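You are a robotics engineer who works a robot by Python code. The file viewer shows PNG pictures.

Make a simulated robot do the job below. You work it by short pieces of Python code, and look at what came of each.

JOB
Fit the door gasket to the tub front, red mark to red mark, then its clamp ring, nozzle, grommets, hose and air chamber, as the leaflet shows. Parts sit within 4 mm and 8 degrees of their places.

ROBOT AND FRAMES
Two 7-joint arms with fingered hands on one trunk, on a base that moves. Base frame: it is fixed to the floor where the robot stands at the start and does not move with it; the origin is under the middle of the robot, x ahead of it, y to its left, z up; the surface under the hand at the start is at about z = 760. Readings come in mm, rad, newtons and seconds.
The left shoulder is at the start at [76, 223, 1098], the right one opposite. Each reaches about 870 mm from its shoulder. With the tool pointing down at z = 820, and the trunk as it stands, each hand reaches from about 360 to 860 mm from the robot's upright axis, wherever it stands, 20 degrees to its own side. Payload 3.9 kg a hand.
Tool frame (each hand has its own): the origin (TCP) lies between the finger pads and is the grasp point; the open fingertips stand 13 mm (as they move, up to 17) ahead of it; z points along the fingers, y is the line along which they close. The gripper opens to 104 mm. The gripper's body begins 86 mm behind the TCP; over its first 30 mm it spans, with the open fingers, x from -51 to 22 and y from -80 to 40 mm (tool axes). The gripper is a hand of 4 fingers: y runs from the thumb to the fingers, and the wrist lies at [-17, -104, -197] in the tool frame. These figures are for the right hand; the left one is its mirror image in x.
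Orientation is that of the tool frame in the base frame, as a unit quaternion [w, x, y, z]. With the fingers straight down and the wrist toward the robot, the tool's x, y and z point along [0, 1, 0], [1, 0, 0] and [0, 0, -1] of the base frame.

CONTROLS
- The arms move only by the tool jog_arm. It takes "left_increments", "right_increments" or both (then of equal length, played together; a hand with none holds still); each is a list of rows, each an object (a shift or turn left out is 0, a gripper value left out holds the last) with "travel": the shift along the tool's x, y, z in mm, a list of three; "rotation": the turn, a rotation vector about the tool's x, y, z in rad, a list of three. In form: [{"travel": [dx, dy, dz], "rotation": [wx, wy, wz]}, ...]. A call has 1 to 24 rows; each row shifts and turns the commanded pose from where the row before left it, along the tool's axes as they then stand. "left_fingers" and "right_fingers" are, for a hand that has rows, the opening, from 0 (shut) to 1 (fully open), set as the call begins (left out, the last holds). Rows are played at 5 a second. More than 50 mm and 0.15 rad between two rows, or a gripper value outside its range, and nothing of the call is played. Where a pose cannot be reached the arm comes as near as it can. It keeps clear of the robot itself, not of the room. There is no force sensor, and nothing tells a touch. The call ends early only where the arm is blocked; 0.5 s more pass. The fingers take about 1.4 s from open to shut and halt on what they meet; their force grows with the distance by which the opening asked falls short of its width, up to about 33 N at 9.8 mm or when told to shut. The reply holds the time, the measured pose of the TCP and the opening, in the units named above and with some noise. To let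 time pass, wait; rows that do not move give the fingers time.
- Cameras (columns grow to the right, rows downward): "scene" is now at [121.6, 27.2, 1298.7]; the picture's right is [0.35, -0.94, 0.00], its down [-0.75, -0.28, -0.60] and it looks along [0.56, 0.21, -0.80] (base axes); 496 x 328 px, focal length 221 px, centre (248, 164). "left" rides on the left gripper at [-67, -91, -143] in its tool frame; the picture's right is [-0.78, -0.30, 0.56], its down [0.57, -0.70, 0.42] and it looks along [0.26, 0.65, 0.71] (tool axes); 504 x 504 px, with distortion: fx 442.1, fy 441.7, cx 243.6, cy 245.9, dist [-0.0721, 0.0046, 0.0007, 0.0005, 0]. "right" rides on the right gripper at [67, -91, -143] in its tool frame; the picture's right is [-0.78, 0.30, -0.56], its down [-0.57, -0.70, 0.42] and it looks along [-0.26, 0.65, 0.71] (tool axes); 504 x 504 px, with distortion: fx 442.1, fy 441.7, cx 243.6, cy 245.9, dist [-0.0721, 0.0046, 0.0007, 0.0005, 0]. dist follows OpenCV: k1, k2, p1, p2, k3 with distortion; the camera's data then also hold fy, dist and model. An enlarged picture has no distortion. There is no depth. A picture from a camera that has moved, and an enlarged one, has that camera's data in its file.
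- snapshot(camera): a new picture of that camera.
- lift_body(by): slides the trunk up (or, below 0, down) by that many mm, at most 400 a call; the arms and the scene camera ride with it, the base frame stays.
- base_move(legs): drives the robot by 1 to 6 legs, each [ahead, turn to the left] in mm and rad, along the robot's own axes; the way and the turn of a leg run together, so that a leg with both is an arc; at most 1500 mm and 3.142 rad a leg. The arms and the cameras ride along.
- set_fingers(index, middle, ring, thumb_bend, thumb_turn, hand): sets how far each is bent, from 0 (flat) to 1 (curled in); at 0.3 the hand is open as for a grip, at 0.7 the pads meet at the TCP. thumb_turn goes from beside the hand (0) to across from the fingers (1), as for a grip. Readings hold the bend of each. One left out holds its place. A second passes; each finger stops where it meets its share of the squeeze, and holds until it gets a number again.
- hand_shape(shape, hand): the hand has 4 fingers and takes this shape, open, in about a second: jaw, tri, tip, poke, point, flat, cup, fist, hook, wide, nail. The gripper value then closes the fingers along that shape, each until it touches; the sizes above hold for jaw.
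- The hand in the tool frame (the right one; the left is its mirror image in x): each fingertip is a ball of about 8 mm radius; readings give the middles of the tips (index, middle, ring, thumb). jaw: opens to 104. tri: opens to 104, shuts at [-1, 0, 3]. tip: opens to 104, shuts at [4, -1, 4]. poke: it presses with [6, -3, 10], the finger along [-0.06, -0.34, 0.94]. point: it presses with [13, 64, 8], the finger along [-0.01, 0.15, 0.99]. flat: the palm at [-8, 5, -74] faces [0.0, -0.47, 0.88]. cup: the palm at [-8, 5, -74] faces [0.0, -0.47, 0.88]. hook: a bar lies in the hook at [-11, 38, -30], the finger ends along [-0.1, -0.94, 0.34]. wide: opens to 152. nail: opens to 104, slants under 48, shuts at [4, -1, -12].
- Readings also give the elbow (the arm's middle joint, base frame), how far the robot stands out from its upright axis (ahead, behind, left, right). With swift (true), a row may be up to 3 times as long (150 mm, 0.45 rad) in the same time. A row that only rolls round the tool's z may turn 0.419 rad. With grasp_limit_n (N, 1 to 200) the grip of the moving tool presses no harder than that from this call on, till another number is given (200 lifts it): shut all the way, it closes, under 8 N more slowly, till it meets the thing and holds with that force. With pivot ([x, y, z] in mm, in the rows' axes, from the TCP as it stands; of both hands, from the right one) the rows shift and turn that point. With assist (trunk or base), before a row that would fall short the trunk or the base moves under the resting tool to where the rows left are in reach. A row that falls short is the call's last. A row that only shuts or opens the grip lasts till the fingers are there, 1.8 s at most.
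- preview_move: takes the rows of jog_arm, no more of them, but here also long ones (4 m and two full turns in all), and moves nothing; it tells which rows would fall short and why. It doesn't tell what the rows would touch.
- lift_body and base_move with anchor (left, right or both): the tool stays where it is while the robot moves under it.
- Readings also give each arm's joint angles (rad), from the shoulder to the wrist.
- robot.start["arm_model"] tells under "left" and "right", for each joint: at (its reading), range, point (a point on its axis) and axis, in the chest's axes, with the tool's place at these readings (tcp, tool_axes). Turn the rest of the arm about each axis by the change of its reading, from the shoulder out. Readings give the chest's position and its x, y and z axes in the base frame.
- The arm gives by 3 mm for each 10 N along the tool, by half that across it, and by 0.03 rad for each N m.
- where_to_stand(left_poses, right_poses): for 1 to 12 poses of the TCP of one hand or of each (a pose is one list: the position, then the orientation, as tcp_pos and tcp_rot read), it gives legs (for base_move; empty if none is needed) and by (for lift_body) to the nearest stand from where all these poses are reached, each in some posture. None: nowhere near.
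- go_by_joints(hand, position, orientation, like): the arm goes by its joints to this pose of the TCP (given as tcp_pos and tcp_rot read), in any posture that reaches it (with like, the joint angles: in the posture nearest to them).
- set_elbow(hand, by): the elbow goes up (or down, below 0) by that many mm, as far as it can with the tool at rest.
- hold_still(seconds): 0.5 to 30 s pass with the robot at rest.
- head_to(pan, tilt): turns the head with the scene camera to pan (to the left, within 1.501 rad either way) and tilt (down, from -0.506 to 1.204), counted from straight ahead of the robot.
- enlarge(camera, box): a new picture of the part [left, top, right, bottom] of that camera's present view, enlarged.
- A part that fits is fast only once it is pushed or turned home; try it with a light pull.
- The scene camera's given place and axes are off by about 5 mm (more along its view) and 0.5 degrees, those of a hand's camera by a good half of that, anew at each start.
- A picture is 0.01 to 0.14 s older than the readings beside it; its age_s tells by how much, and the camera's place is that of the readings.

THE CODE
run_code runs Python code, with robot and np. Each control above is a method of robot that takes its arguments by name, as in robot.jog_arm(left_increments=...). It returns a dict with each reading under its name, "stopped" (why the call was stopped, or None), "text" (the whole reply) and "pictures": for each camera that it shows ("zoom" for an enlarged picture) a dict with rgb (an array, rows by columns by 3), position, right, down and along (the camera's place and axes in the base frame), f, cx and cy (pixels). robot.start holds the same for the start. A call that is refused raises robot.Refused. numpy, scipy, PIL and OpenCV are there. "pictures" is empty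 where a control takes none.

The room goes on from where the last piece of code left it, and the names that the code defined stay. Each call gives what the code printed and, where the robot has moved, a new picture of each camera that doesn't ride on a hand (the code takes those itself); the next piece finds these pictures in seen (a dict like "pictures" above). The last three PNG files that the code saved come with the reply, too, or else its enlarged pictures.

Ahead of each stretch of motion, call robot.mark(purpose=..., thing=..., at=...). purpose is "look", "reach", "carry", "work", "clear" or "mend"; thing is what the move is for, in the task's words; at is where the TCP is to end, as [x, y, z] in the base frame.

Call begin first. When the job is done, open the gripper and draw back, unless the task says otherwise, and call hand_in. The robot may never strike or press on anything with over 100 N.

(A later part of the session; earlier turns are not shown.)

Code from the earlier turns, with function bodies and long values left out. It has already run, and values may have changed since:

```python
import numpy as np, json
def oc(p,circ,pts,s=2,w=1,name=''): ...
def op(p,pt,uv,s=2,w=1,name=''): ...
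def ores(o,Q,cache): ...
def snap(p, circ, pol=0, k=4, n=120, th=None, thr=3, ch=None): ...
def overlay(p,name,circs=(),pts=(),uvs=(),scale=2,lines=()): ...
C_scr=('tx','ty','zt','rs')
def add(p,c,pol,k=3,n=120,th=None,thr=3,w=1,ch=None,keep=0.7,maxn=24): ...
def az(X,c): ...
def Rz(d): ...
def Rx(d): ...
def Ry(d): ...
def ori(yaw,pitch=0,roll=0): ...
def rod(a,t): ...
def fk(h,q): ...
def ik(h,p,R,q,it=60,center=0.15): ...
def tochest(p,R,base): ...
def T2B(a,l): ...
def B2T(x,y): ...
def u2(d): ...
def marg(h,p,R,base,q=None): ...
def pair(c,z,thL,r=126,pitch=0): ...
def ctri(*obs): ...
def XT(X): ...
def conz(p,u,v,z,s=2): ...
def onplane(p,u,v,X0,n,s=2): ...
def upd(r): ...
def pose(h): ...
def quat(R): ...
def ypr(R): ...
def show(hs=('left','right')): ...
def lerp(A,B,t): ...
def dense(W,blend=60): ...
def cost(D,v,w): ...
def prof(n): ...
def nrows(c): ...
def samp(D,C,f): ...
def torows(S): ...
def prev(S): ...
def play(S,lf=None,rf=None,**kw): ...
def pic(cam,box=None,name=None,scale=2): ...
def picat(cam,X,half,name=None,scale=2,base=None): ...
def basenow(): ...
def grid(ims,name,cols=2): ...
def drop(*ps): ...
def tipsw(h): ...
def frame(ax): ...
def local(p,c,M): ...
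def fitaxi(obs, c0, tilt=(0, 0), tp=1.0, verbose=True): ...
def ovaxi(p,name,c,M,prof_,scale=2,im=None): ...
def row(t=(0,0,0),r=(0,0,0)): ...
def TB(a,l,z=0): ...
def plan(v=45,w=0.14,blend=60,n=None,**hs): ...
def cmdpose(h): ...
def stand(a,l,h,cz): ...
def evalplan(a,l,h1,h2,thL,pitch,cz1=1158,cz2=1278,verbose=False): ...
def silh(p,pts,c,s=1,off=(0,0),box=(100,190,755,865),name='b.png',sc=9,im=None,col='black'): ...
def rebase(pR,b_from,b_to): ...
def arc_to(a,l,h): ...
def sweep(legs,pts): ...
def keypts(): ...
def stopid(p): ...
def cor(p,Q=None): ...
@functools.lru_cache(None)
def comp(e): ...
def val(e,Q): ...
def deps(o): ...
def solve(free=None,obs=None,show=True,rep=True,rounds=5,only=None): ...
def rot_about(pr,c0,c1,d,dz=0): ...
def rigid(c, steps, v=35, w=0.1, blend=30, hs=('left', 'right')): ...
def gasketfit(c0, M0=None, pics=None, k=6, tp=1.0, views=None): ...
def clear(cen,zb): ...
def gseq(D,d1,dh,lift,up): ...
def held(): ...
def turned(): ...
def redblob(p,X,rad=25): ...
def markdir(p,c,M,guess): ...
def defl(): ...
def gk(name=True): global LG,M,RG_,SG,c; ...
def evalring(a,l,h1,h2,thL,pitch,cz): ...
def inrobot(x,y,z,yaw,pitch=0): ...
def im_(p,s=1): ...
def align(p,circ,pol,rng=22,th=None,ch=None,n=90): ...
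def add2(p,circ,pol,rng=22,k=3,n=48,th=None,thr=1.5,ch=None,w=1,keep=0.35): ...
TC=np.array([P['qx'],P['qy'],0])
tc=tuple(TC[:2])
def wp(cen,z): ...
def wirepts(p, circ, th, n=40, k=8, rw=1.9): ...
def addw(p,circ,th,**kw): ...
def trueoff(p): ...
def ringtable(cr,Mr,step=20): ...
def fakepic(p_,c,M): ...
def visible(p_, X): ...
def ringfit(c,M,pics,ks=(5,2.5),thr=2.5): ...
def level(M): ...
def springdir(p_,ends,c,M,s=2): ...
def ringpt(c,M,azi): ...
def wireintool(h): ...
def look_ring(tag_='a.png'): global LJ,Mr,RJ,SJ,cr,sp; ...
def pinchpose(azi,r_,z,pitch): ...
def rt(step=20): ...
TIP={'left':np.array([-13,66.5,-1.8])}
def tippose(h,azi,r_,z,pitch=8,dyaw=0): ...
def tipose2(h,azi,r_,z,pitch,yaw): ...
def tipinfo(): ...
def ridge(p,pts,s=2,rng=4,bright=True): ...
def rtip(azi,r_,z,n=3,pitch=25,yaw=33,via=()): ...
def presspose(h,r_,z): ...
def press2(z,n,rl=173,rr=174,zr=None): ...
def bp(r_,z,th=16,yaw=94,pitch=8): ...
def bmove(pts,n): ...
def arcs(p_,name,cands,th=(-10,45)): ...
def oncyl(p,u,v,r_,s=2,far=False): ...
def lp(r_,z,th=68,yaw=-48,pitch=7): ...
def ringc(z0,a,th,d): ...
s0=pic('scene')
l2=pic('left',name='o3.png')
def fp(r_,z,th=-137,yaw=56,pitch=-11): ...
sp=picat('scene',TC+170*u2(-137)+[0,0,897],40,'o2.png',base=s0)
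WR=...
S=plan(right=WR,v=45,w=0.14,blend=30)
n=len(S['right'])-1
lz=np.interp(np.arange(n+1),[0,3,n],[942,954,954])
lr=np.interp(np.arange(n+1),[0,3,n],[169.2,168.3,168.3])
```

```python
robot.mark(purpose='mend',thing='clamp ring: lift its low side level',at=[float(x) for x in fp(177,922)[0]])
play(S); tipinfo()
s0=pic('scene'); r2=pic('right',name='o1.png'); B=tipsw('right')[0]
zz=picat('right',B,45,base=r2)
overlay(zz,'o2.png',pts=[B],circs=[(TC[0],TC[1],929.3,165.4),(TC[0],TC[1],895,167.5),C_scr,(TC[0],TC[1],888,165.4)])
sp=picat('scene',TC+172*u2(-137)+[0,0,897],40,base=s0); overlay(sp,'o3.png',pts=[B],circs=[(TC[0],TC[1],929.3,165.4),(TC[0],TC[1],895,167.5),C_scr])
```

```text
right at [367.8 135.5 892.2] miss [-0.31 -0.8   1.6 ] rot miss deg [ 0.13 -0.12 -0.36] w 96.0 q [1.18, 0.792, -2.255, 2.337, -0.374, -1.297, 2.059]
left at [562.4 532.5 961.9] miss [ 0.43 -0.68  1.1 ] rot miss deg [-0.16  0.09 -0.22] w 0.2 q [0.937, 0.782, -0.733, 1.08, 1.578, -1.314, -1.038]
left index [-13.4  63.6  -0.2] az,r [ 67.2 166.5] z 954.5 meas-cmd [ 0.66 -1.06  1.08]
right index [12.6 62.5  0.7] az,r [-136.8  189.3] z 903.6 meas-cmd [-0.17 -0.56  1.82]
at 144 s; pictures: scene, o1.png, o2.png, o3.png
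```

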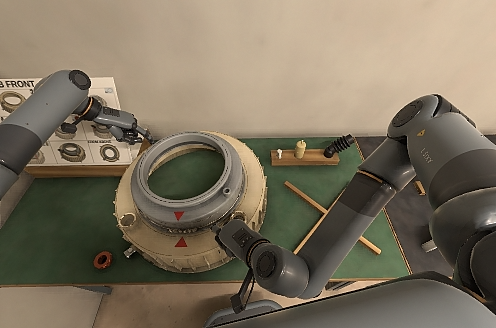

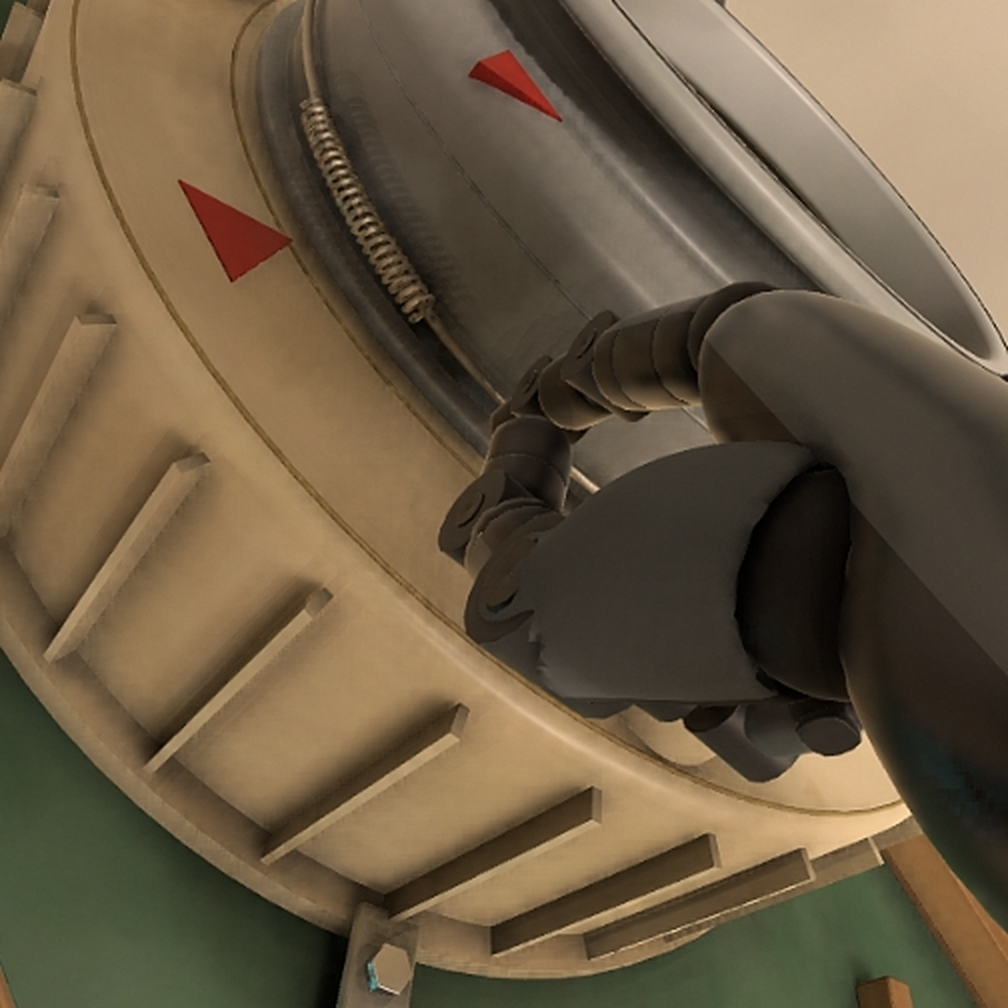

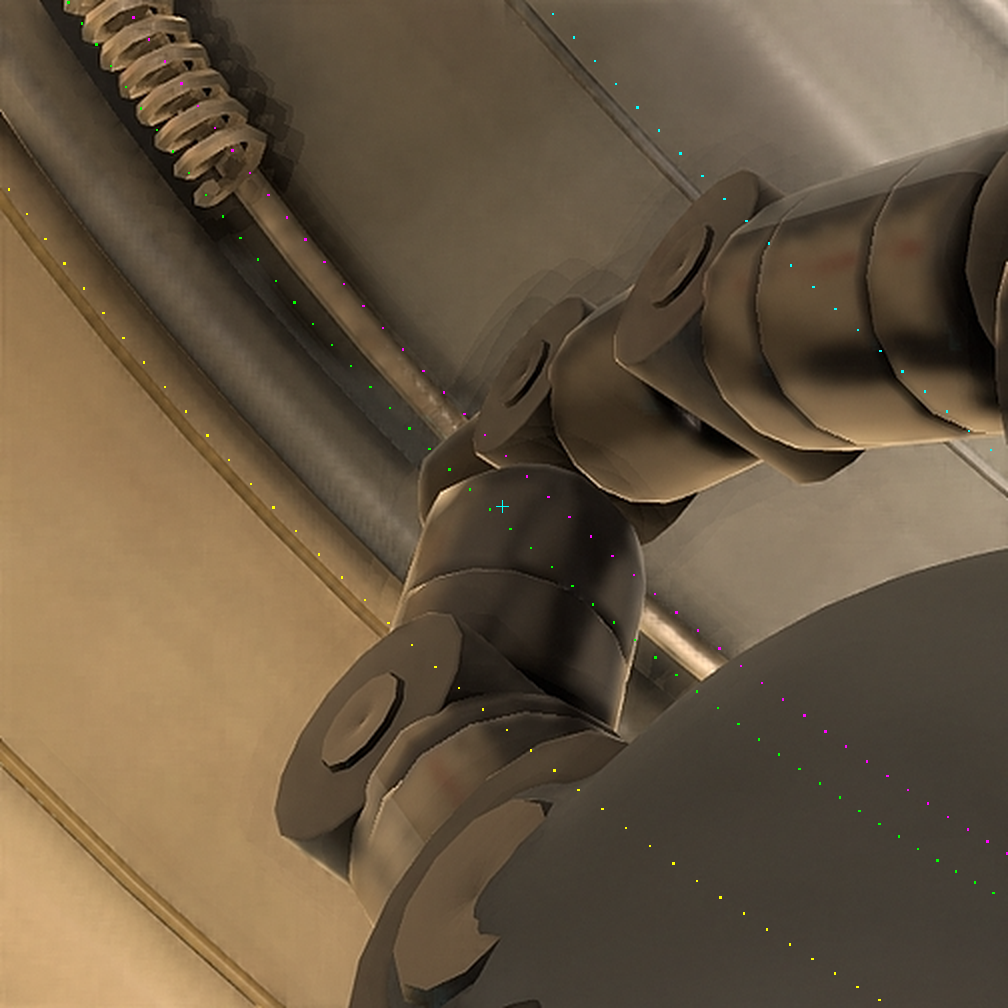

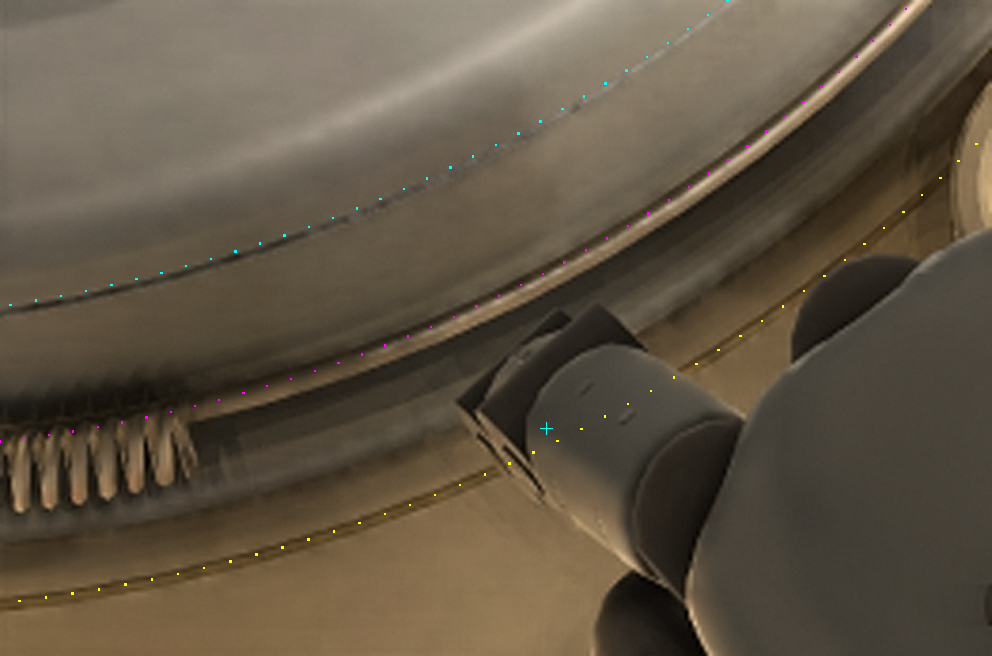

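```python
TIP['right']=np.array([12.6,62.5,0.7])
S=plan(right=[fp(185,893.5),fp(178,892.8)],n=4,blend=3); play(S); tipinfo()
s0=pic('scene'); r2=pic('right'); B=tipsw('right')[0]
zz=picat('right',B,45,base=r2)
overlay(zz,'o2.png',pts=[B],circs=[(TC[0],TC[1],929.3,165.4),(TC[0],TC[1],895,167.5),C_scr,(TC[0],TC[1],888,165.4)])
sp=picat('scene',TC+172*u2(-137)+[0,0,897],40,base=s0); overlay(sp,'o3.png',pts=[B],circs=[(TC[0],TC[1],929.3,165.4),(TC[0],TC[1],895,167.5),C_scr])
```

```text
right at [376.  144.9 883.3] miss [0.03 1.37 1.74] rot miss deg [ 0.12 -0.14 -0.11] w 96.0 q [1.175, 0.782, -2.236, 2.29, -0.361, -1.258, 2.063]
left index [-13.4  63.6  -0.2] az,r [ 67.4 166.5] z 954.7 meas-cmd [ 0.36 -0.86  1.28]
right index [13.5 61.4 -0.2] az,r [-137.5  178.5] z 895.4 meas-cmd [-0.42  1.41  1.74]
at 145 s; pictures: scene, o2.png, o3.png
```

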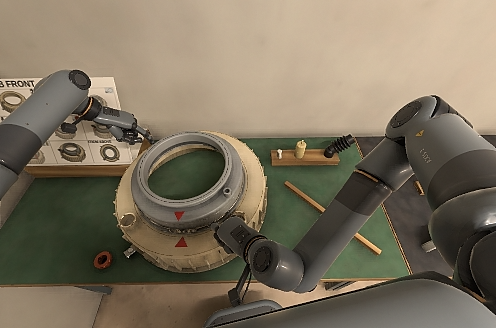

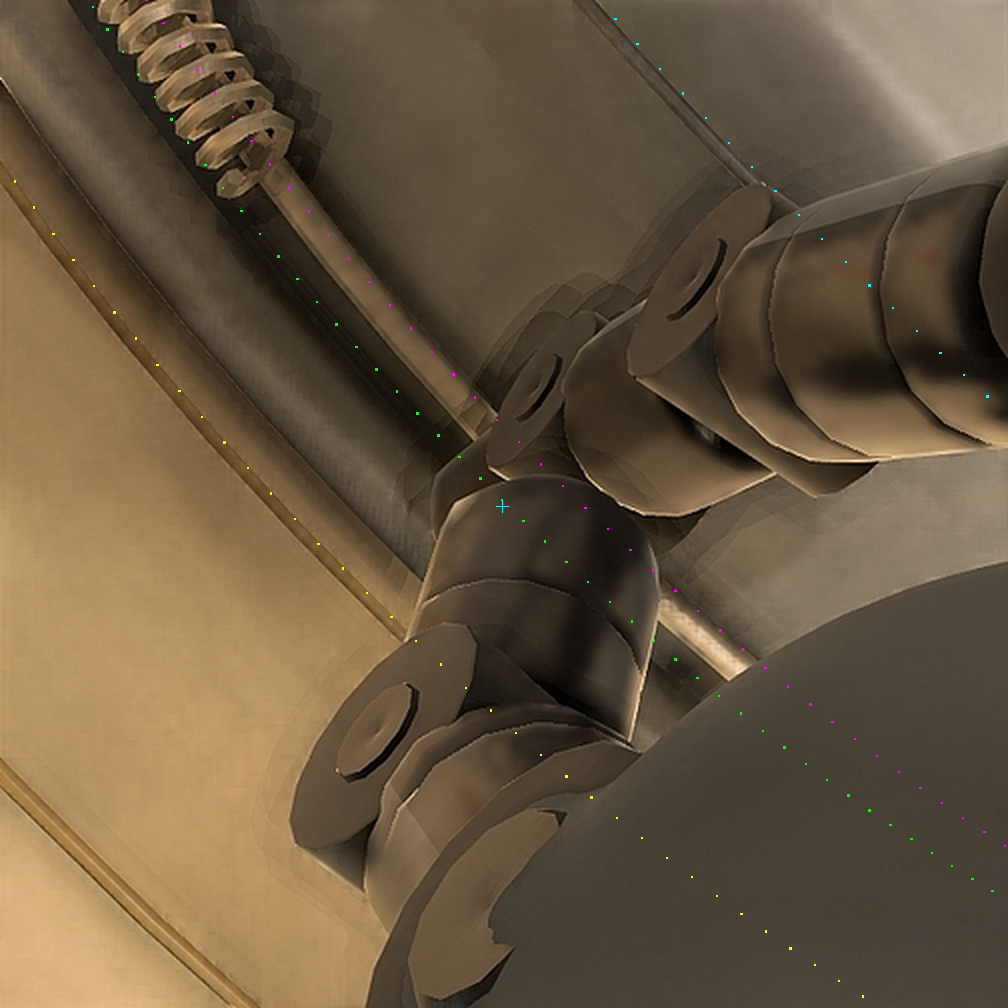

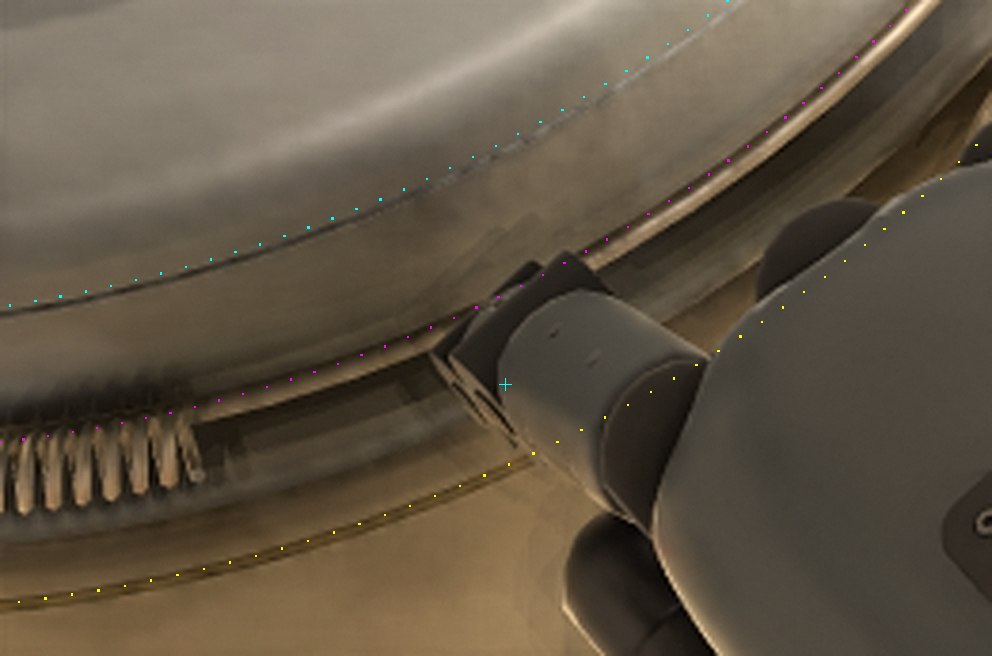

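```python
S=plan(right=[fp(176.3,895.5),fp(176.2,914)],n=7,blend=2); play(S); tipinfo()
s0=pic('scene'); r2=pic('right'); B=tipsw('right')[0]
zz=picat('right',B,45,base=r2)
overlay(zz,'o2.png',pts=[B],circs=[(TC[0],TC[1],929.3,165.4),(TC[0],TC[1],895,167.5),C_scr,(TC[0],TC[1],888,165.4)])
g2=picat('scene',TC+[0,0,930],200,'o1.png',base=s0); l2=pic('left',name='o3.png')
```

```text
right at [375.9 145.1 903.9] miss [-1.39  0.34  1.14] rot miss deg [ 0.12 -0.14 -0.11] w 96.0 q [1.201, 0.815, -2.215, 2.351, -0.33, -1.271, 2.03]
left index [-13.4  63.6  -0.2] az,r [ 67.3 166.6] z 954.5 meas-cmd [ 0.56 -0.86  1.08]
right index [13.  62.4  0.2] az,r [-137.5  177.3] z 915.8 meas-cmd [-1.21  0.42  1.04]
at 147 s; pictures: scene, o2.png, o1.png, o3.png
```

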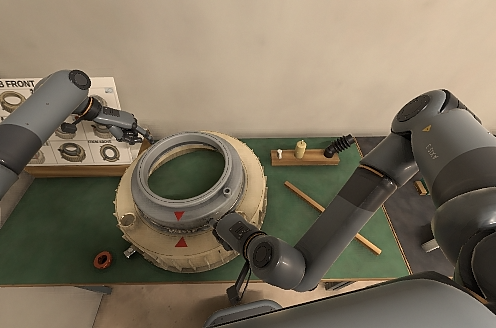

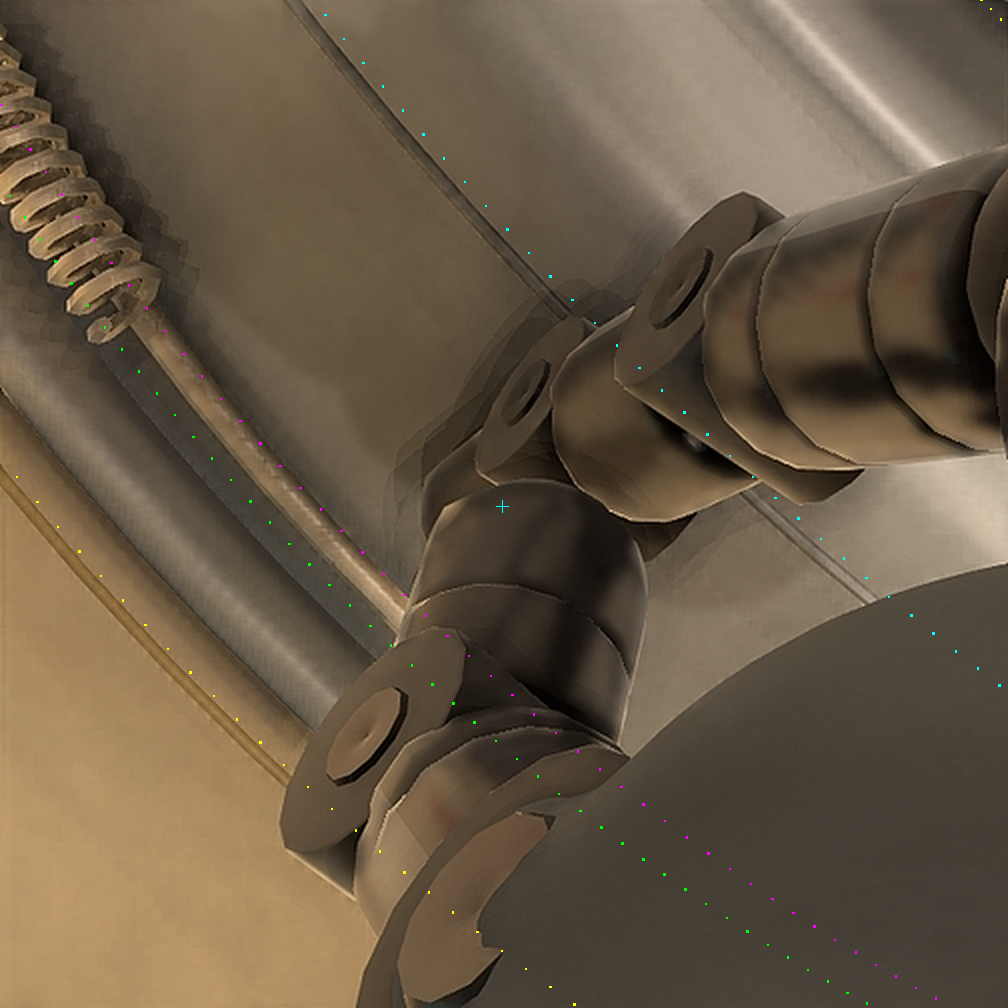

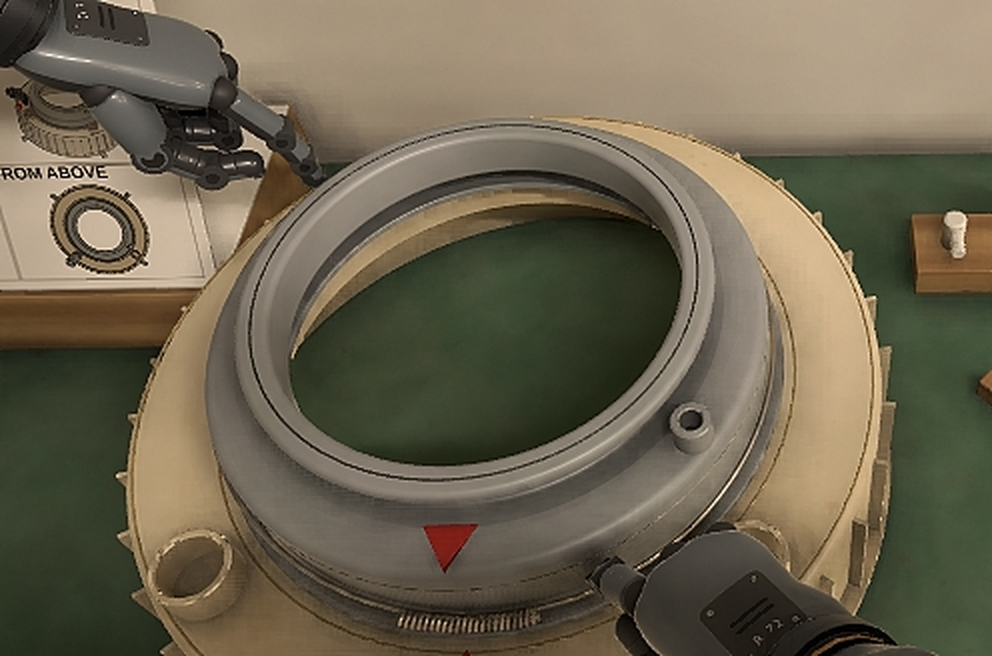

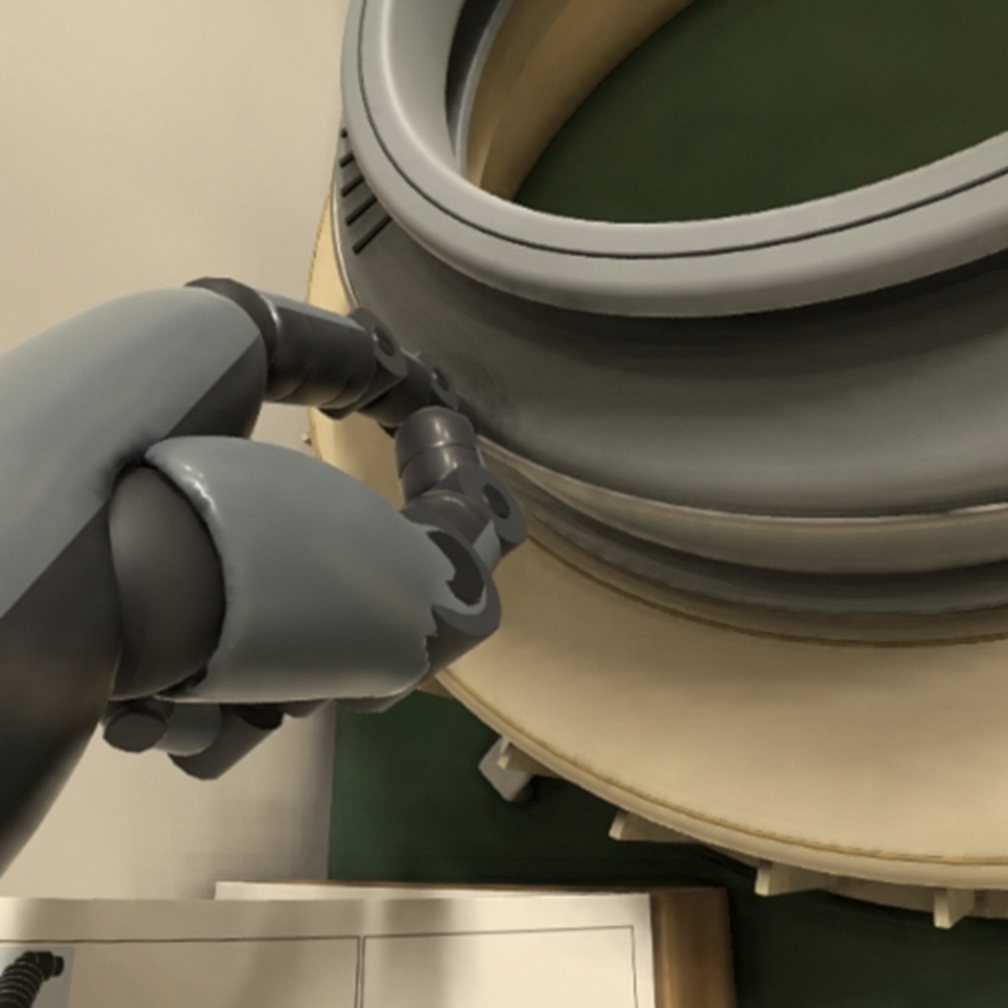

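```python
TIP['left']=np.array([-13.2,62.5,-0.2]); TIP['right']=np.array([12.8,62.4,0.2])
def lq(r_,z,th=175,yaw=-18,pitch=-11): return tipose2('left',th,r_,z,pitch,yaw)
def rq(r_,z,th=-67,yaw=105,pitch=-11): return tipose2('right',th,r_,z,pitch,yaw)
for yaw in(-10,-18,-26): print(yaw,[np.round(marg('left',*lq(r_,z,yaw=yaw),basenow())[0],2) for r_,z in[(190,930),(186,896),(173,915)]])
print([np.round(marg('right',*rq(r_,z),basenow())[0],2) for r_,z in[(190,930),(186,896),(173,915)]])
WR=[fp(190,932,pitch=-8),tipose2('right',-112,196,938,-8,72),tipose2('right',-85,195,925,-10,93),rq(188,902),rq(186,896)]
WL=[lp(185,962),tipose2('left',105,196,958,3,-48),tipose2('left',145,196,945,-4,-32),lq(190,920,th=173,pitch=-9),lq(186,896)]
S=plan(left=WL,right=WR,v=45,w=0.14,blend=25)
r=prev(S)
for h in S:
  for s in S[h]: X=s[0]+s[1]@TIP[h]; print(np.round(az(X,tc),0),round(X[2]),end=' | ')
  print()
print(robot.preview_move(left_increments=torows(S['left']+[lq(173,896),lq(173,915)]),right_increments=torows(S['right']+[rq(173,896),rq(173,915)]))['text'])
```

```text
-10 [0.03, 0.12, 0.09]
-18 [0.05, 0.14, 0.11]
-26 [0.1, 0.18, 0.15]
[0.72, 0.79, 0.74]
12 rows: every row is in reach
left fingertips at the last pose, as now bent (base frame): [[345.0, 339.0, 896.0], [277.0, 386.0, 937.0], [279.0, 406.0, 942.0], [308.0, 346.0, 916.0]]
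right fingertips at the last pose, as now bent (base frame): [[603.0, 152.0, 896.0], [646.0, 82.0, 938.0], [666.0, 83.0, 942.0], [607.0, 115.0, 915.0]]
[ 68. 168.] 953 | [ 68. 176.] 957 | [ 75. 181.] 961 | [ 89. 181.] 960 | [102. 190.] 958 | [114. 187.] 955 | [125. 183.] 951 | [137. 188.] 948 | [148. 192.] 942 | [159. 187.] 932 | [170. 188.] 921 | [174. 187.] 904 | [175. 186.] 896 | 
[-137.  177.] 915 | [-137.  180.] 919 | [-135.  188.] 931 | [-127.  187.] 934 | [-118.  190.] 936 | [-110.  193.] 937 | [-103.  190.] 934 | [-95. 189.] 930 | [-88. 192.] 926 | [-80. 191.] 918 | [-72. 188.] 908 | [-68. 187.] 901 | [-67. 186.] 896 | 
every row is in reach
left fingertips at the last pose, as now bent (base frame): [[358.0, 338.0, 915.0], [290.0, 385.0, 957.0], [292.0, 404.0, 961.0], [321.0, 345.0, 935.0]]
right fingertips at the last pose, as now bent (base frame): [[597.0, 164.0, 915.0], [641.0, 94.0, 957.0], [661.0, 95.0, 961.0], [602.0, 127.0, 934.0]]
at 147 s; pictures: scene
```

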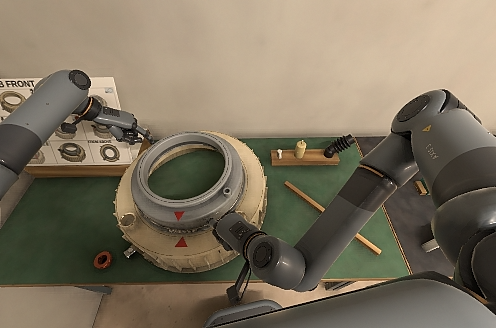

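```python
robot.mark(purpose='mend',thing='clamp ring: lift its low side level with both fingers',at=[float(x) for x in rq(173,912)[0]])
play(S); tipinfo()
def hview(h,name,half=45,zw=905):
    b=pic(h); B=tipsw(h)[0]; zz=picat(h,B,half,base=b)
    overlay(zz,name,pts=[B],circs=[(TC[0],TC[1],929.3,165.4),(TC[0],TC[1],zw,168.3),C_scr,(TC[0],TC[1],887,165.4)]); return zz
zl=hview('left','o2.png'); zr=hview('right','o3.png')
g2=picat('scene',TC+[0,0,915],215,'o1.png')
```

```text
left at [288.6 368.2 883.9] miss [-1.97 -2.46  0.02] rot miss deg [-0.32 -0.04  0.08] w 0.2 q [-0.607, 1.319, -0.305, 2.374, 0.833, -0.298, -0.093]
right at [630.5  96.4 884.3] miss [-0.49  0.56  0.01] rot miss deg [-0.14  0.14  0.14] w 96.0 q [0.829, 1.14, -1.422, 1.438, -0.59, 0.654, 1.447]
left index [-13.4  63.6  -0.2] az,r [175.9 186.7] z 896.4 meas-cmd [-1.64 -2.68  0.14]
right index [13.  62.4  0.2] az,r [-67.2 185.3] z 895.9 meas-cmd [-0.67  0.58  0.01]
at 150 s; pictures: scene, o2.png, o3.png, o1.png
```

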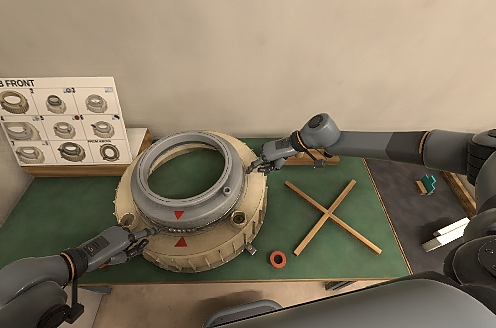

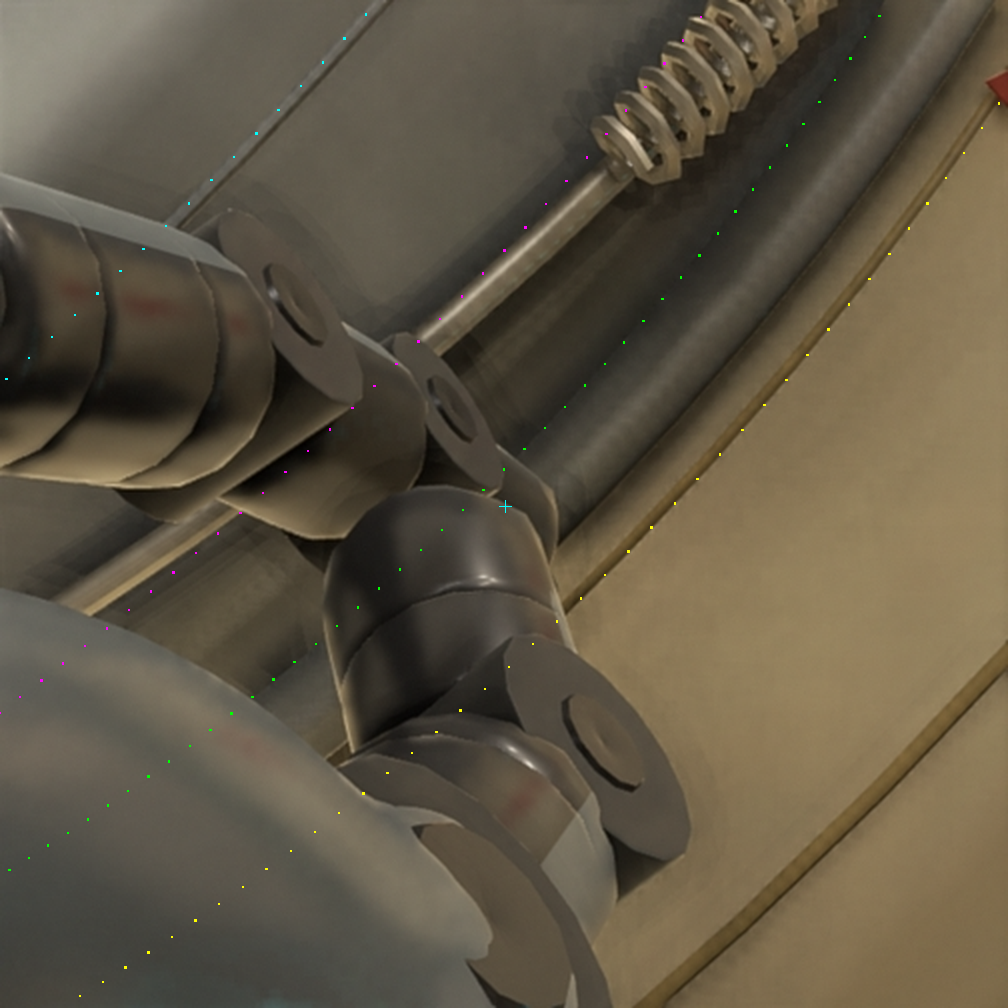

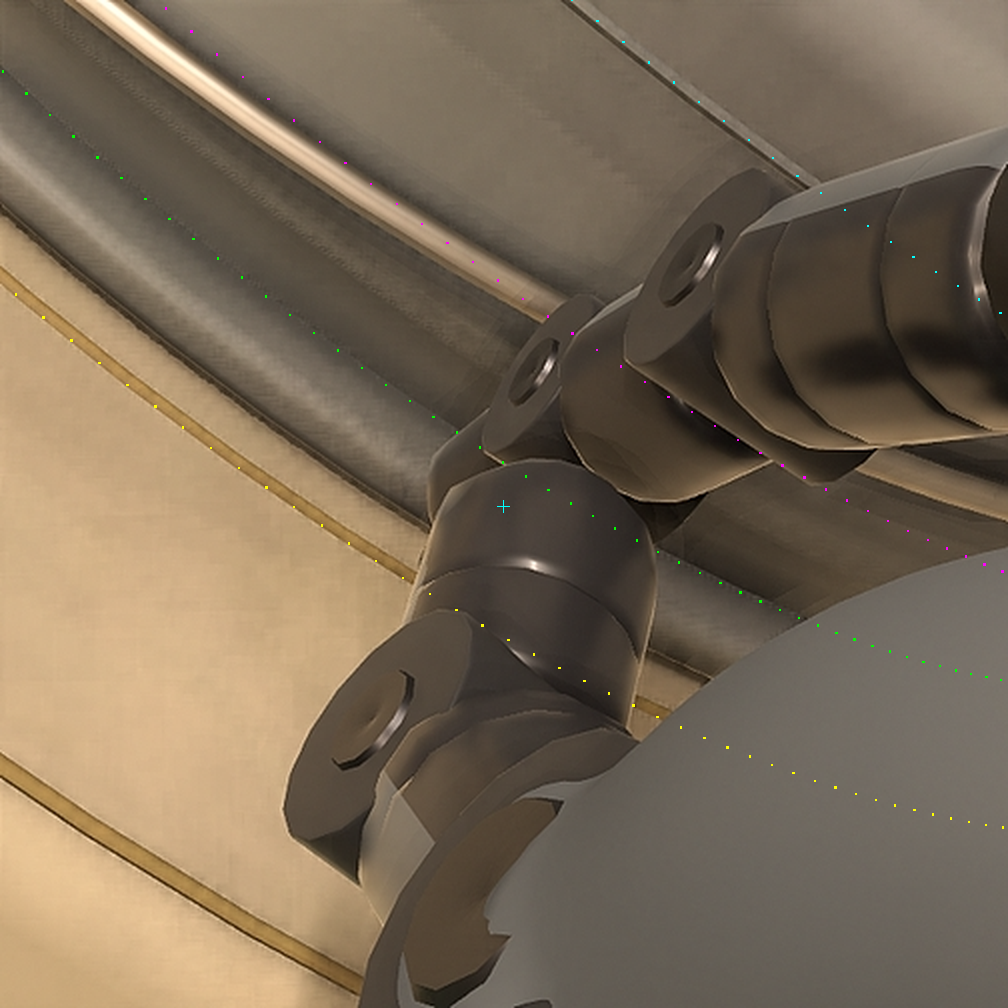

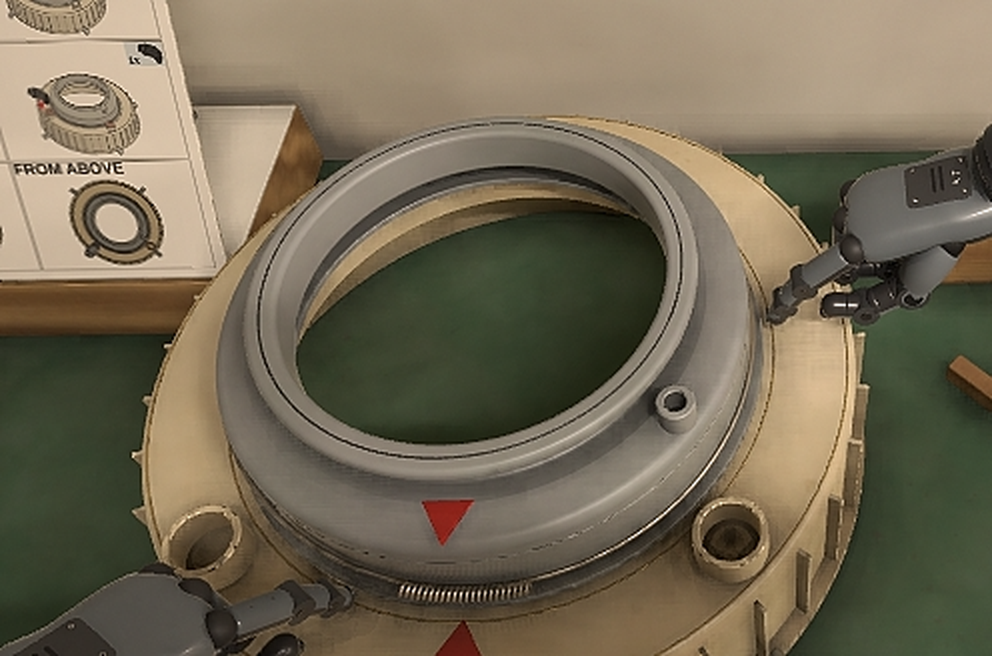

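```python
S=plan(left=[lq(171.8,896.5)],right=[rq(173,897)],n=4); play(S); tipinfo()
zl=hview('left','o2.png'); zr=hview('right','o3.png')
g2=picat('scene',TC+[0,0,915],215,'o1.png')
```

```text
left at [302.1 368.1 884.4] miss [-2.61 -1.32  0.02] rot miss deg [-0.22  0.03 -0.08] w 96.0 q [-0.541, 1.29, -0.337, 2.365, 0.827, -0.346, -0.082]
right at [624.9 106.2 886.2] miss [-1.01 -1.61  0.91] rot miss deg [-0.03  0.17  0.02] w 96.0 q [0.846, 1.124, -1.431, 1.445, -0.602, 0.634, 1.475]
left index [-12.2  60.1   1.8] az,r [175.1 176. ] z 894.2 meas-cmd [-2.75 -1.13 -0.29]
right index [13.9 62.2 -0.3] az,r [-67.9 174.3] z 898.4 meas-cmd [-1.48 -1.54  1.31]
at 152 s; pictures: scene, o2.png, o3.png, o1.png
```

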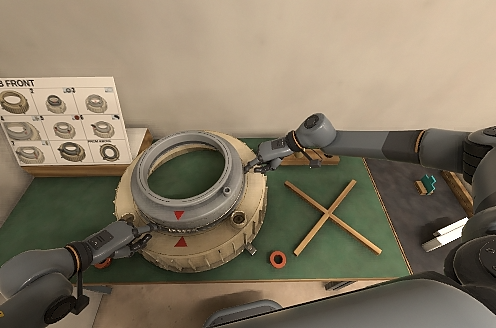

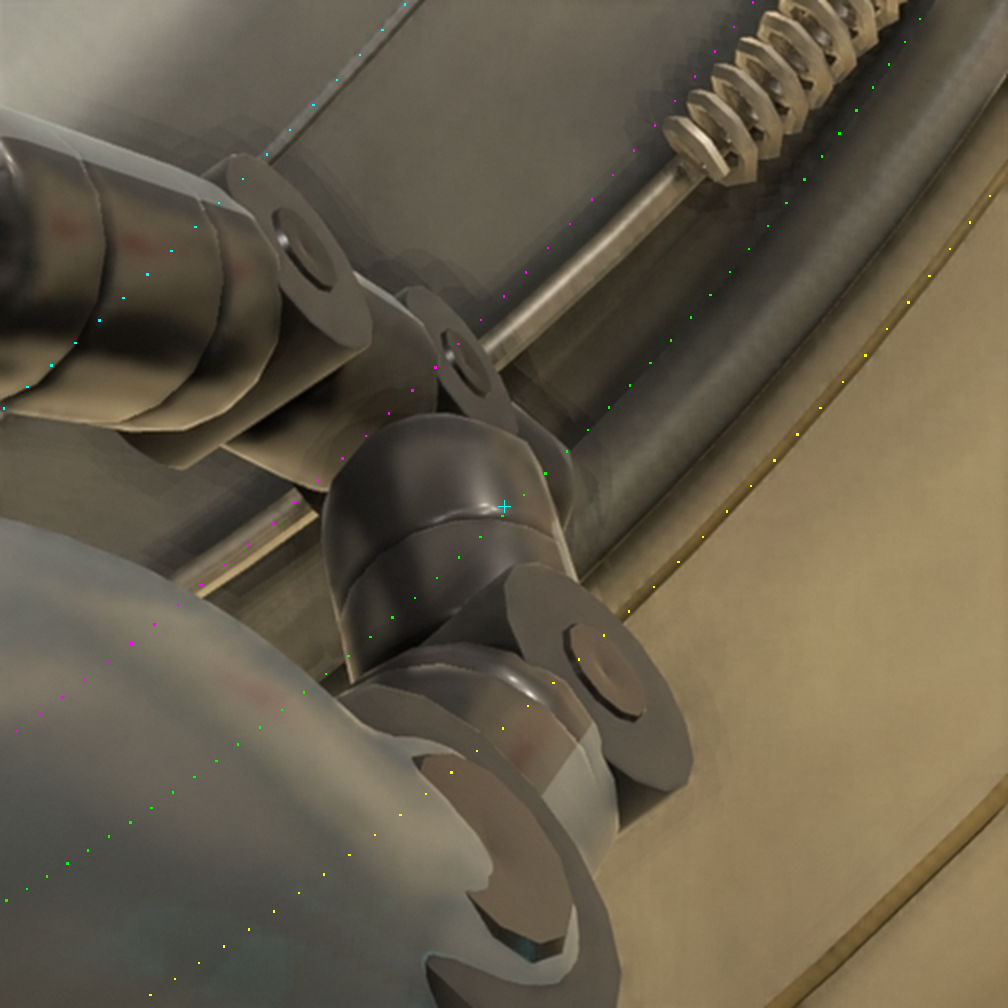

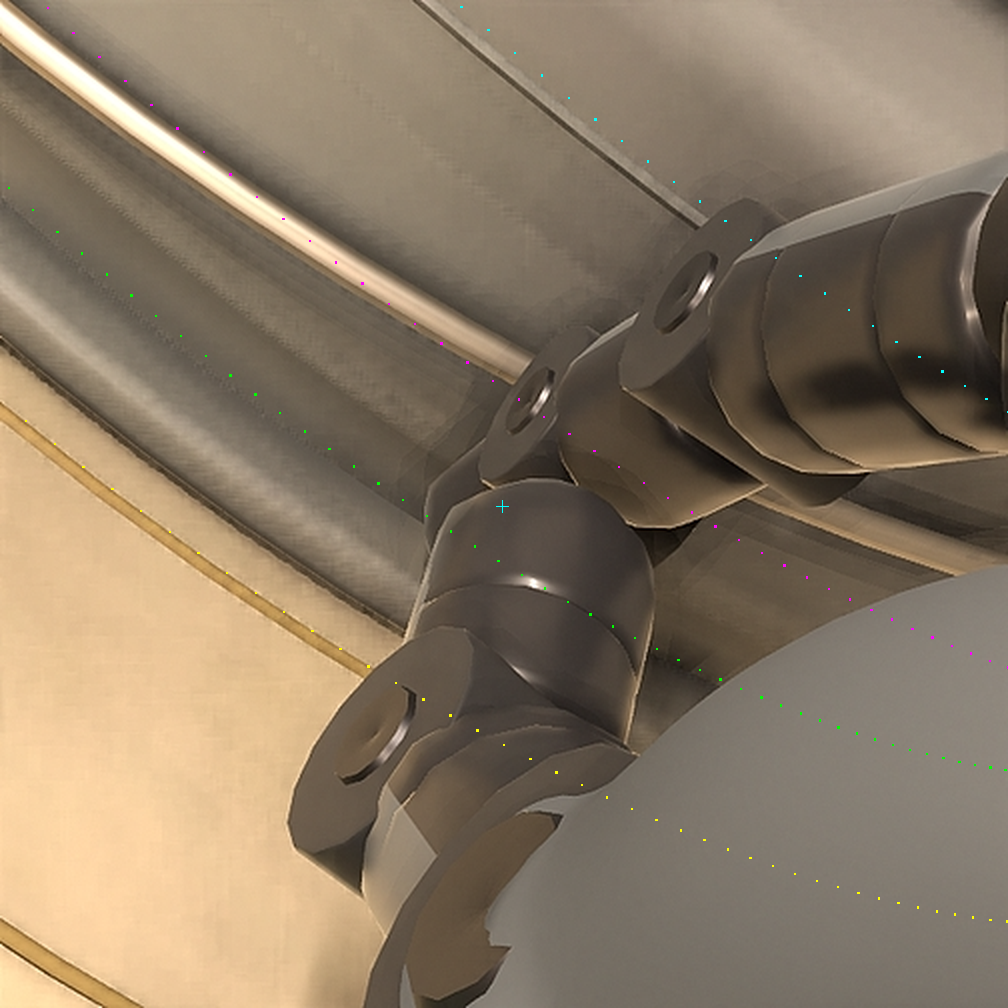

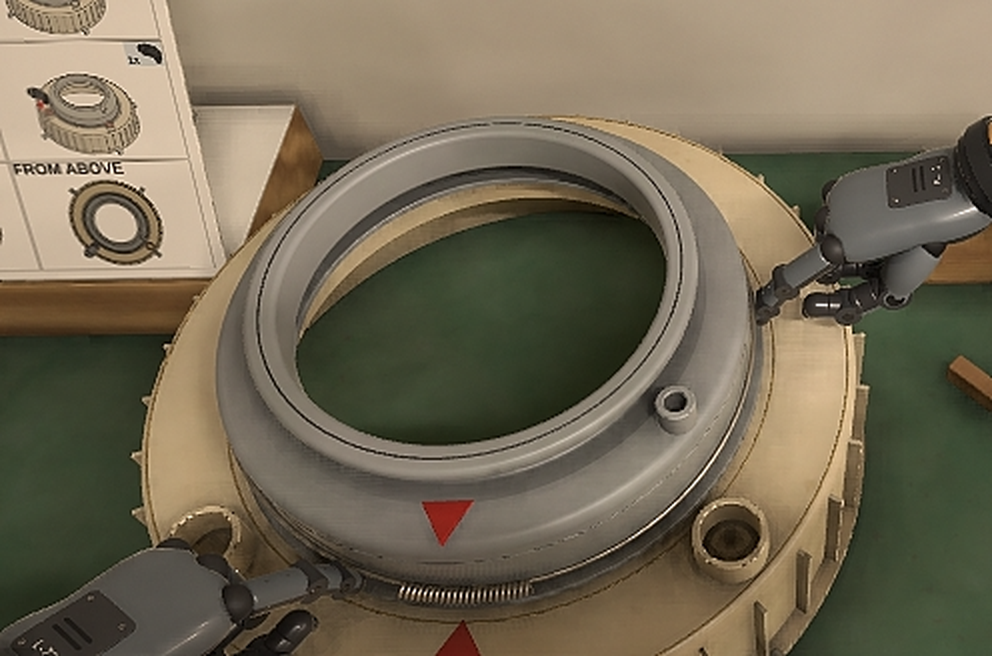

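```python
S=plan(left=[lq(171.8,912)],right=[rq(173,908)],n=6); play(S); tipinfo()
zl=hview('left','o2.png',zw=918); zr=hview('right','o3.png',zw=918)
g2=picat('scene',TC+[0,0,915],215,'o1.png')
```

```text
left at [301.5 368.6 896. ] miss [-3.21 -0.82 -3.88] rot miss deg [-0.19  0.18 -0.17] w 96.0 q [-0.567, 1.323, -0.293, 2.396, 0.84, -0.353, -0.058]
right at [623.3 106.3 896. ] miss [-2.61 -1.51 -0.29] rot miss deg [-0.01  0.03  0.24] w 96.0 q [0.86, 1.145, -1.433, 1.468, -0.609, 0.641, 1.492]
left index [-13.6  60.8   1. ] az,r [175.4 176.5] z 906.6 meas-cmd [-3.72 -0.72 -3.73]
right index [13.1 61.4  1.1] az,r [-68.2 174.2] z 906.6 meas-cmd [-2.29 -1.45 -0.37]
at 153 s; pictures: scene, o2.png, o3.png, o1.png
```

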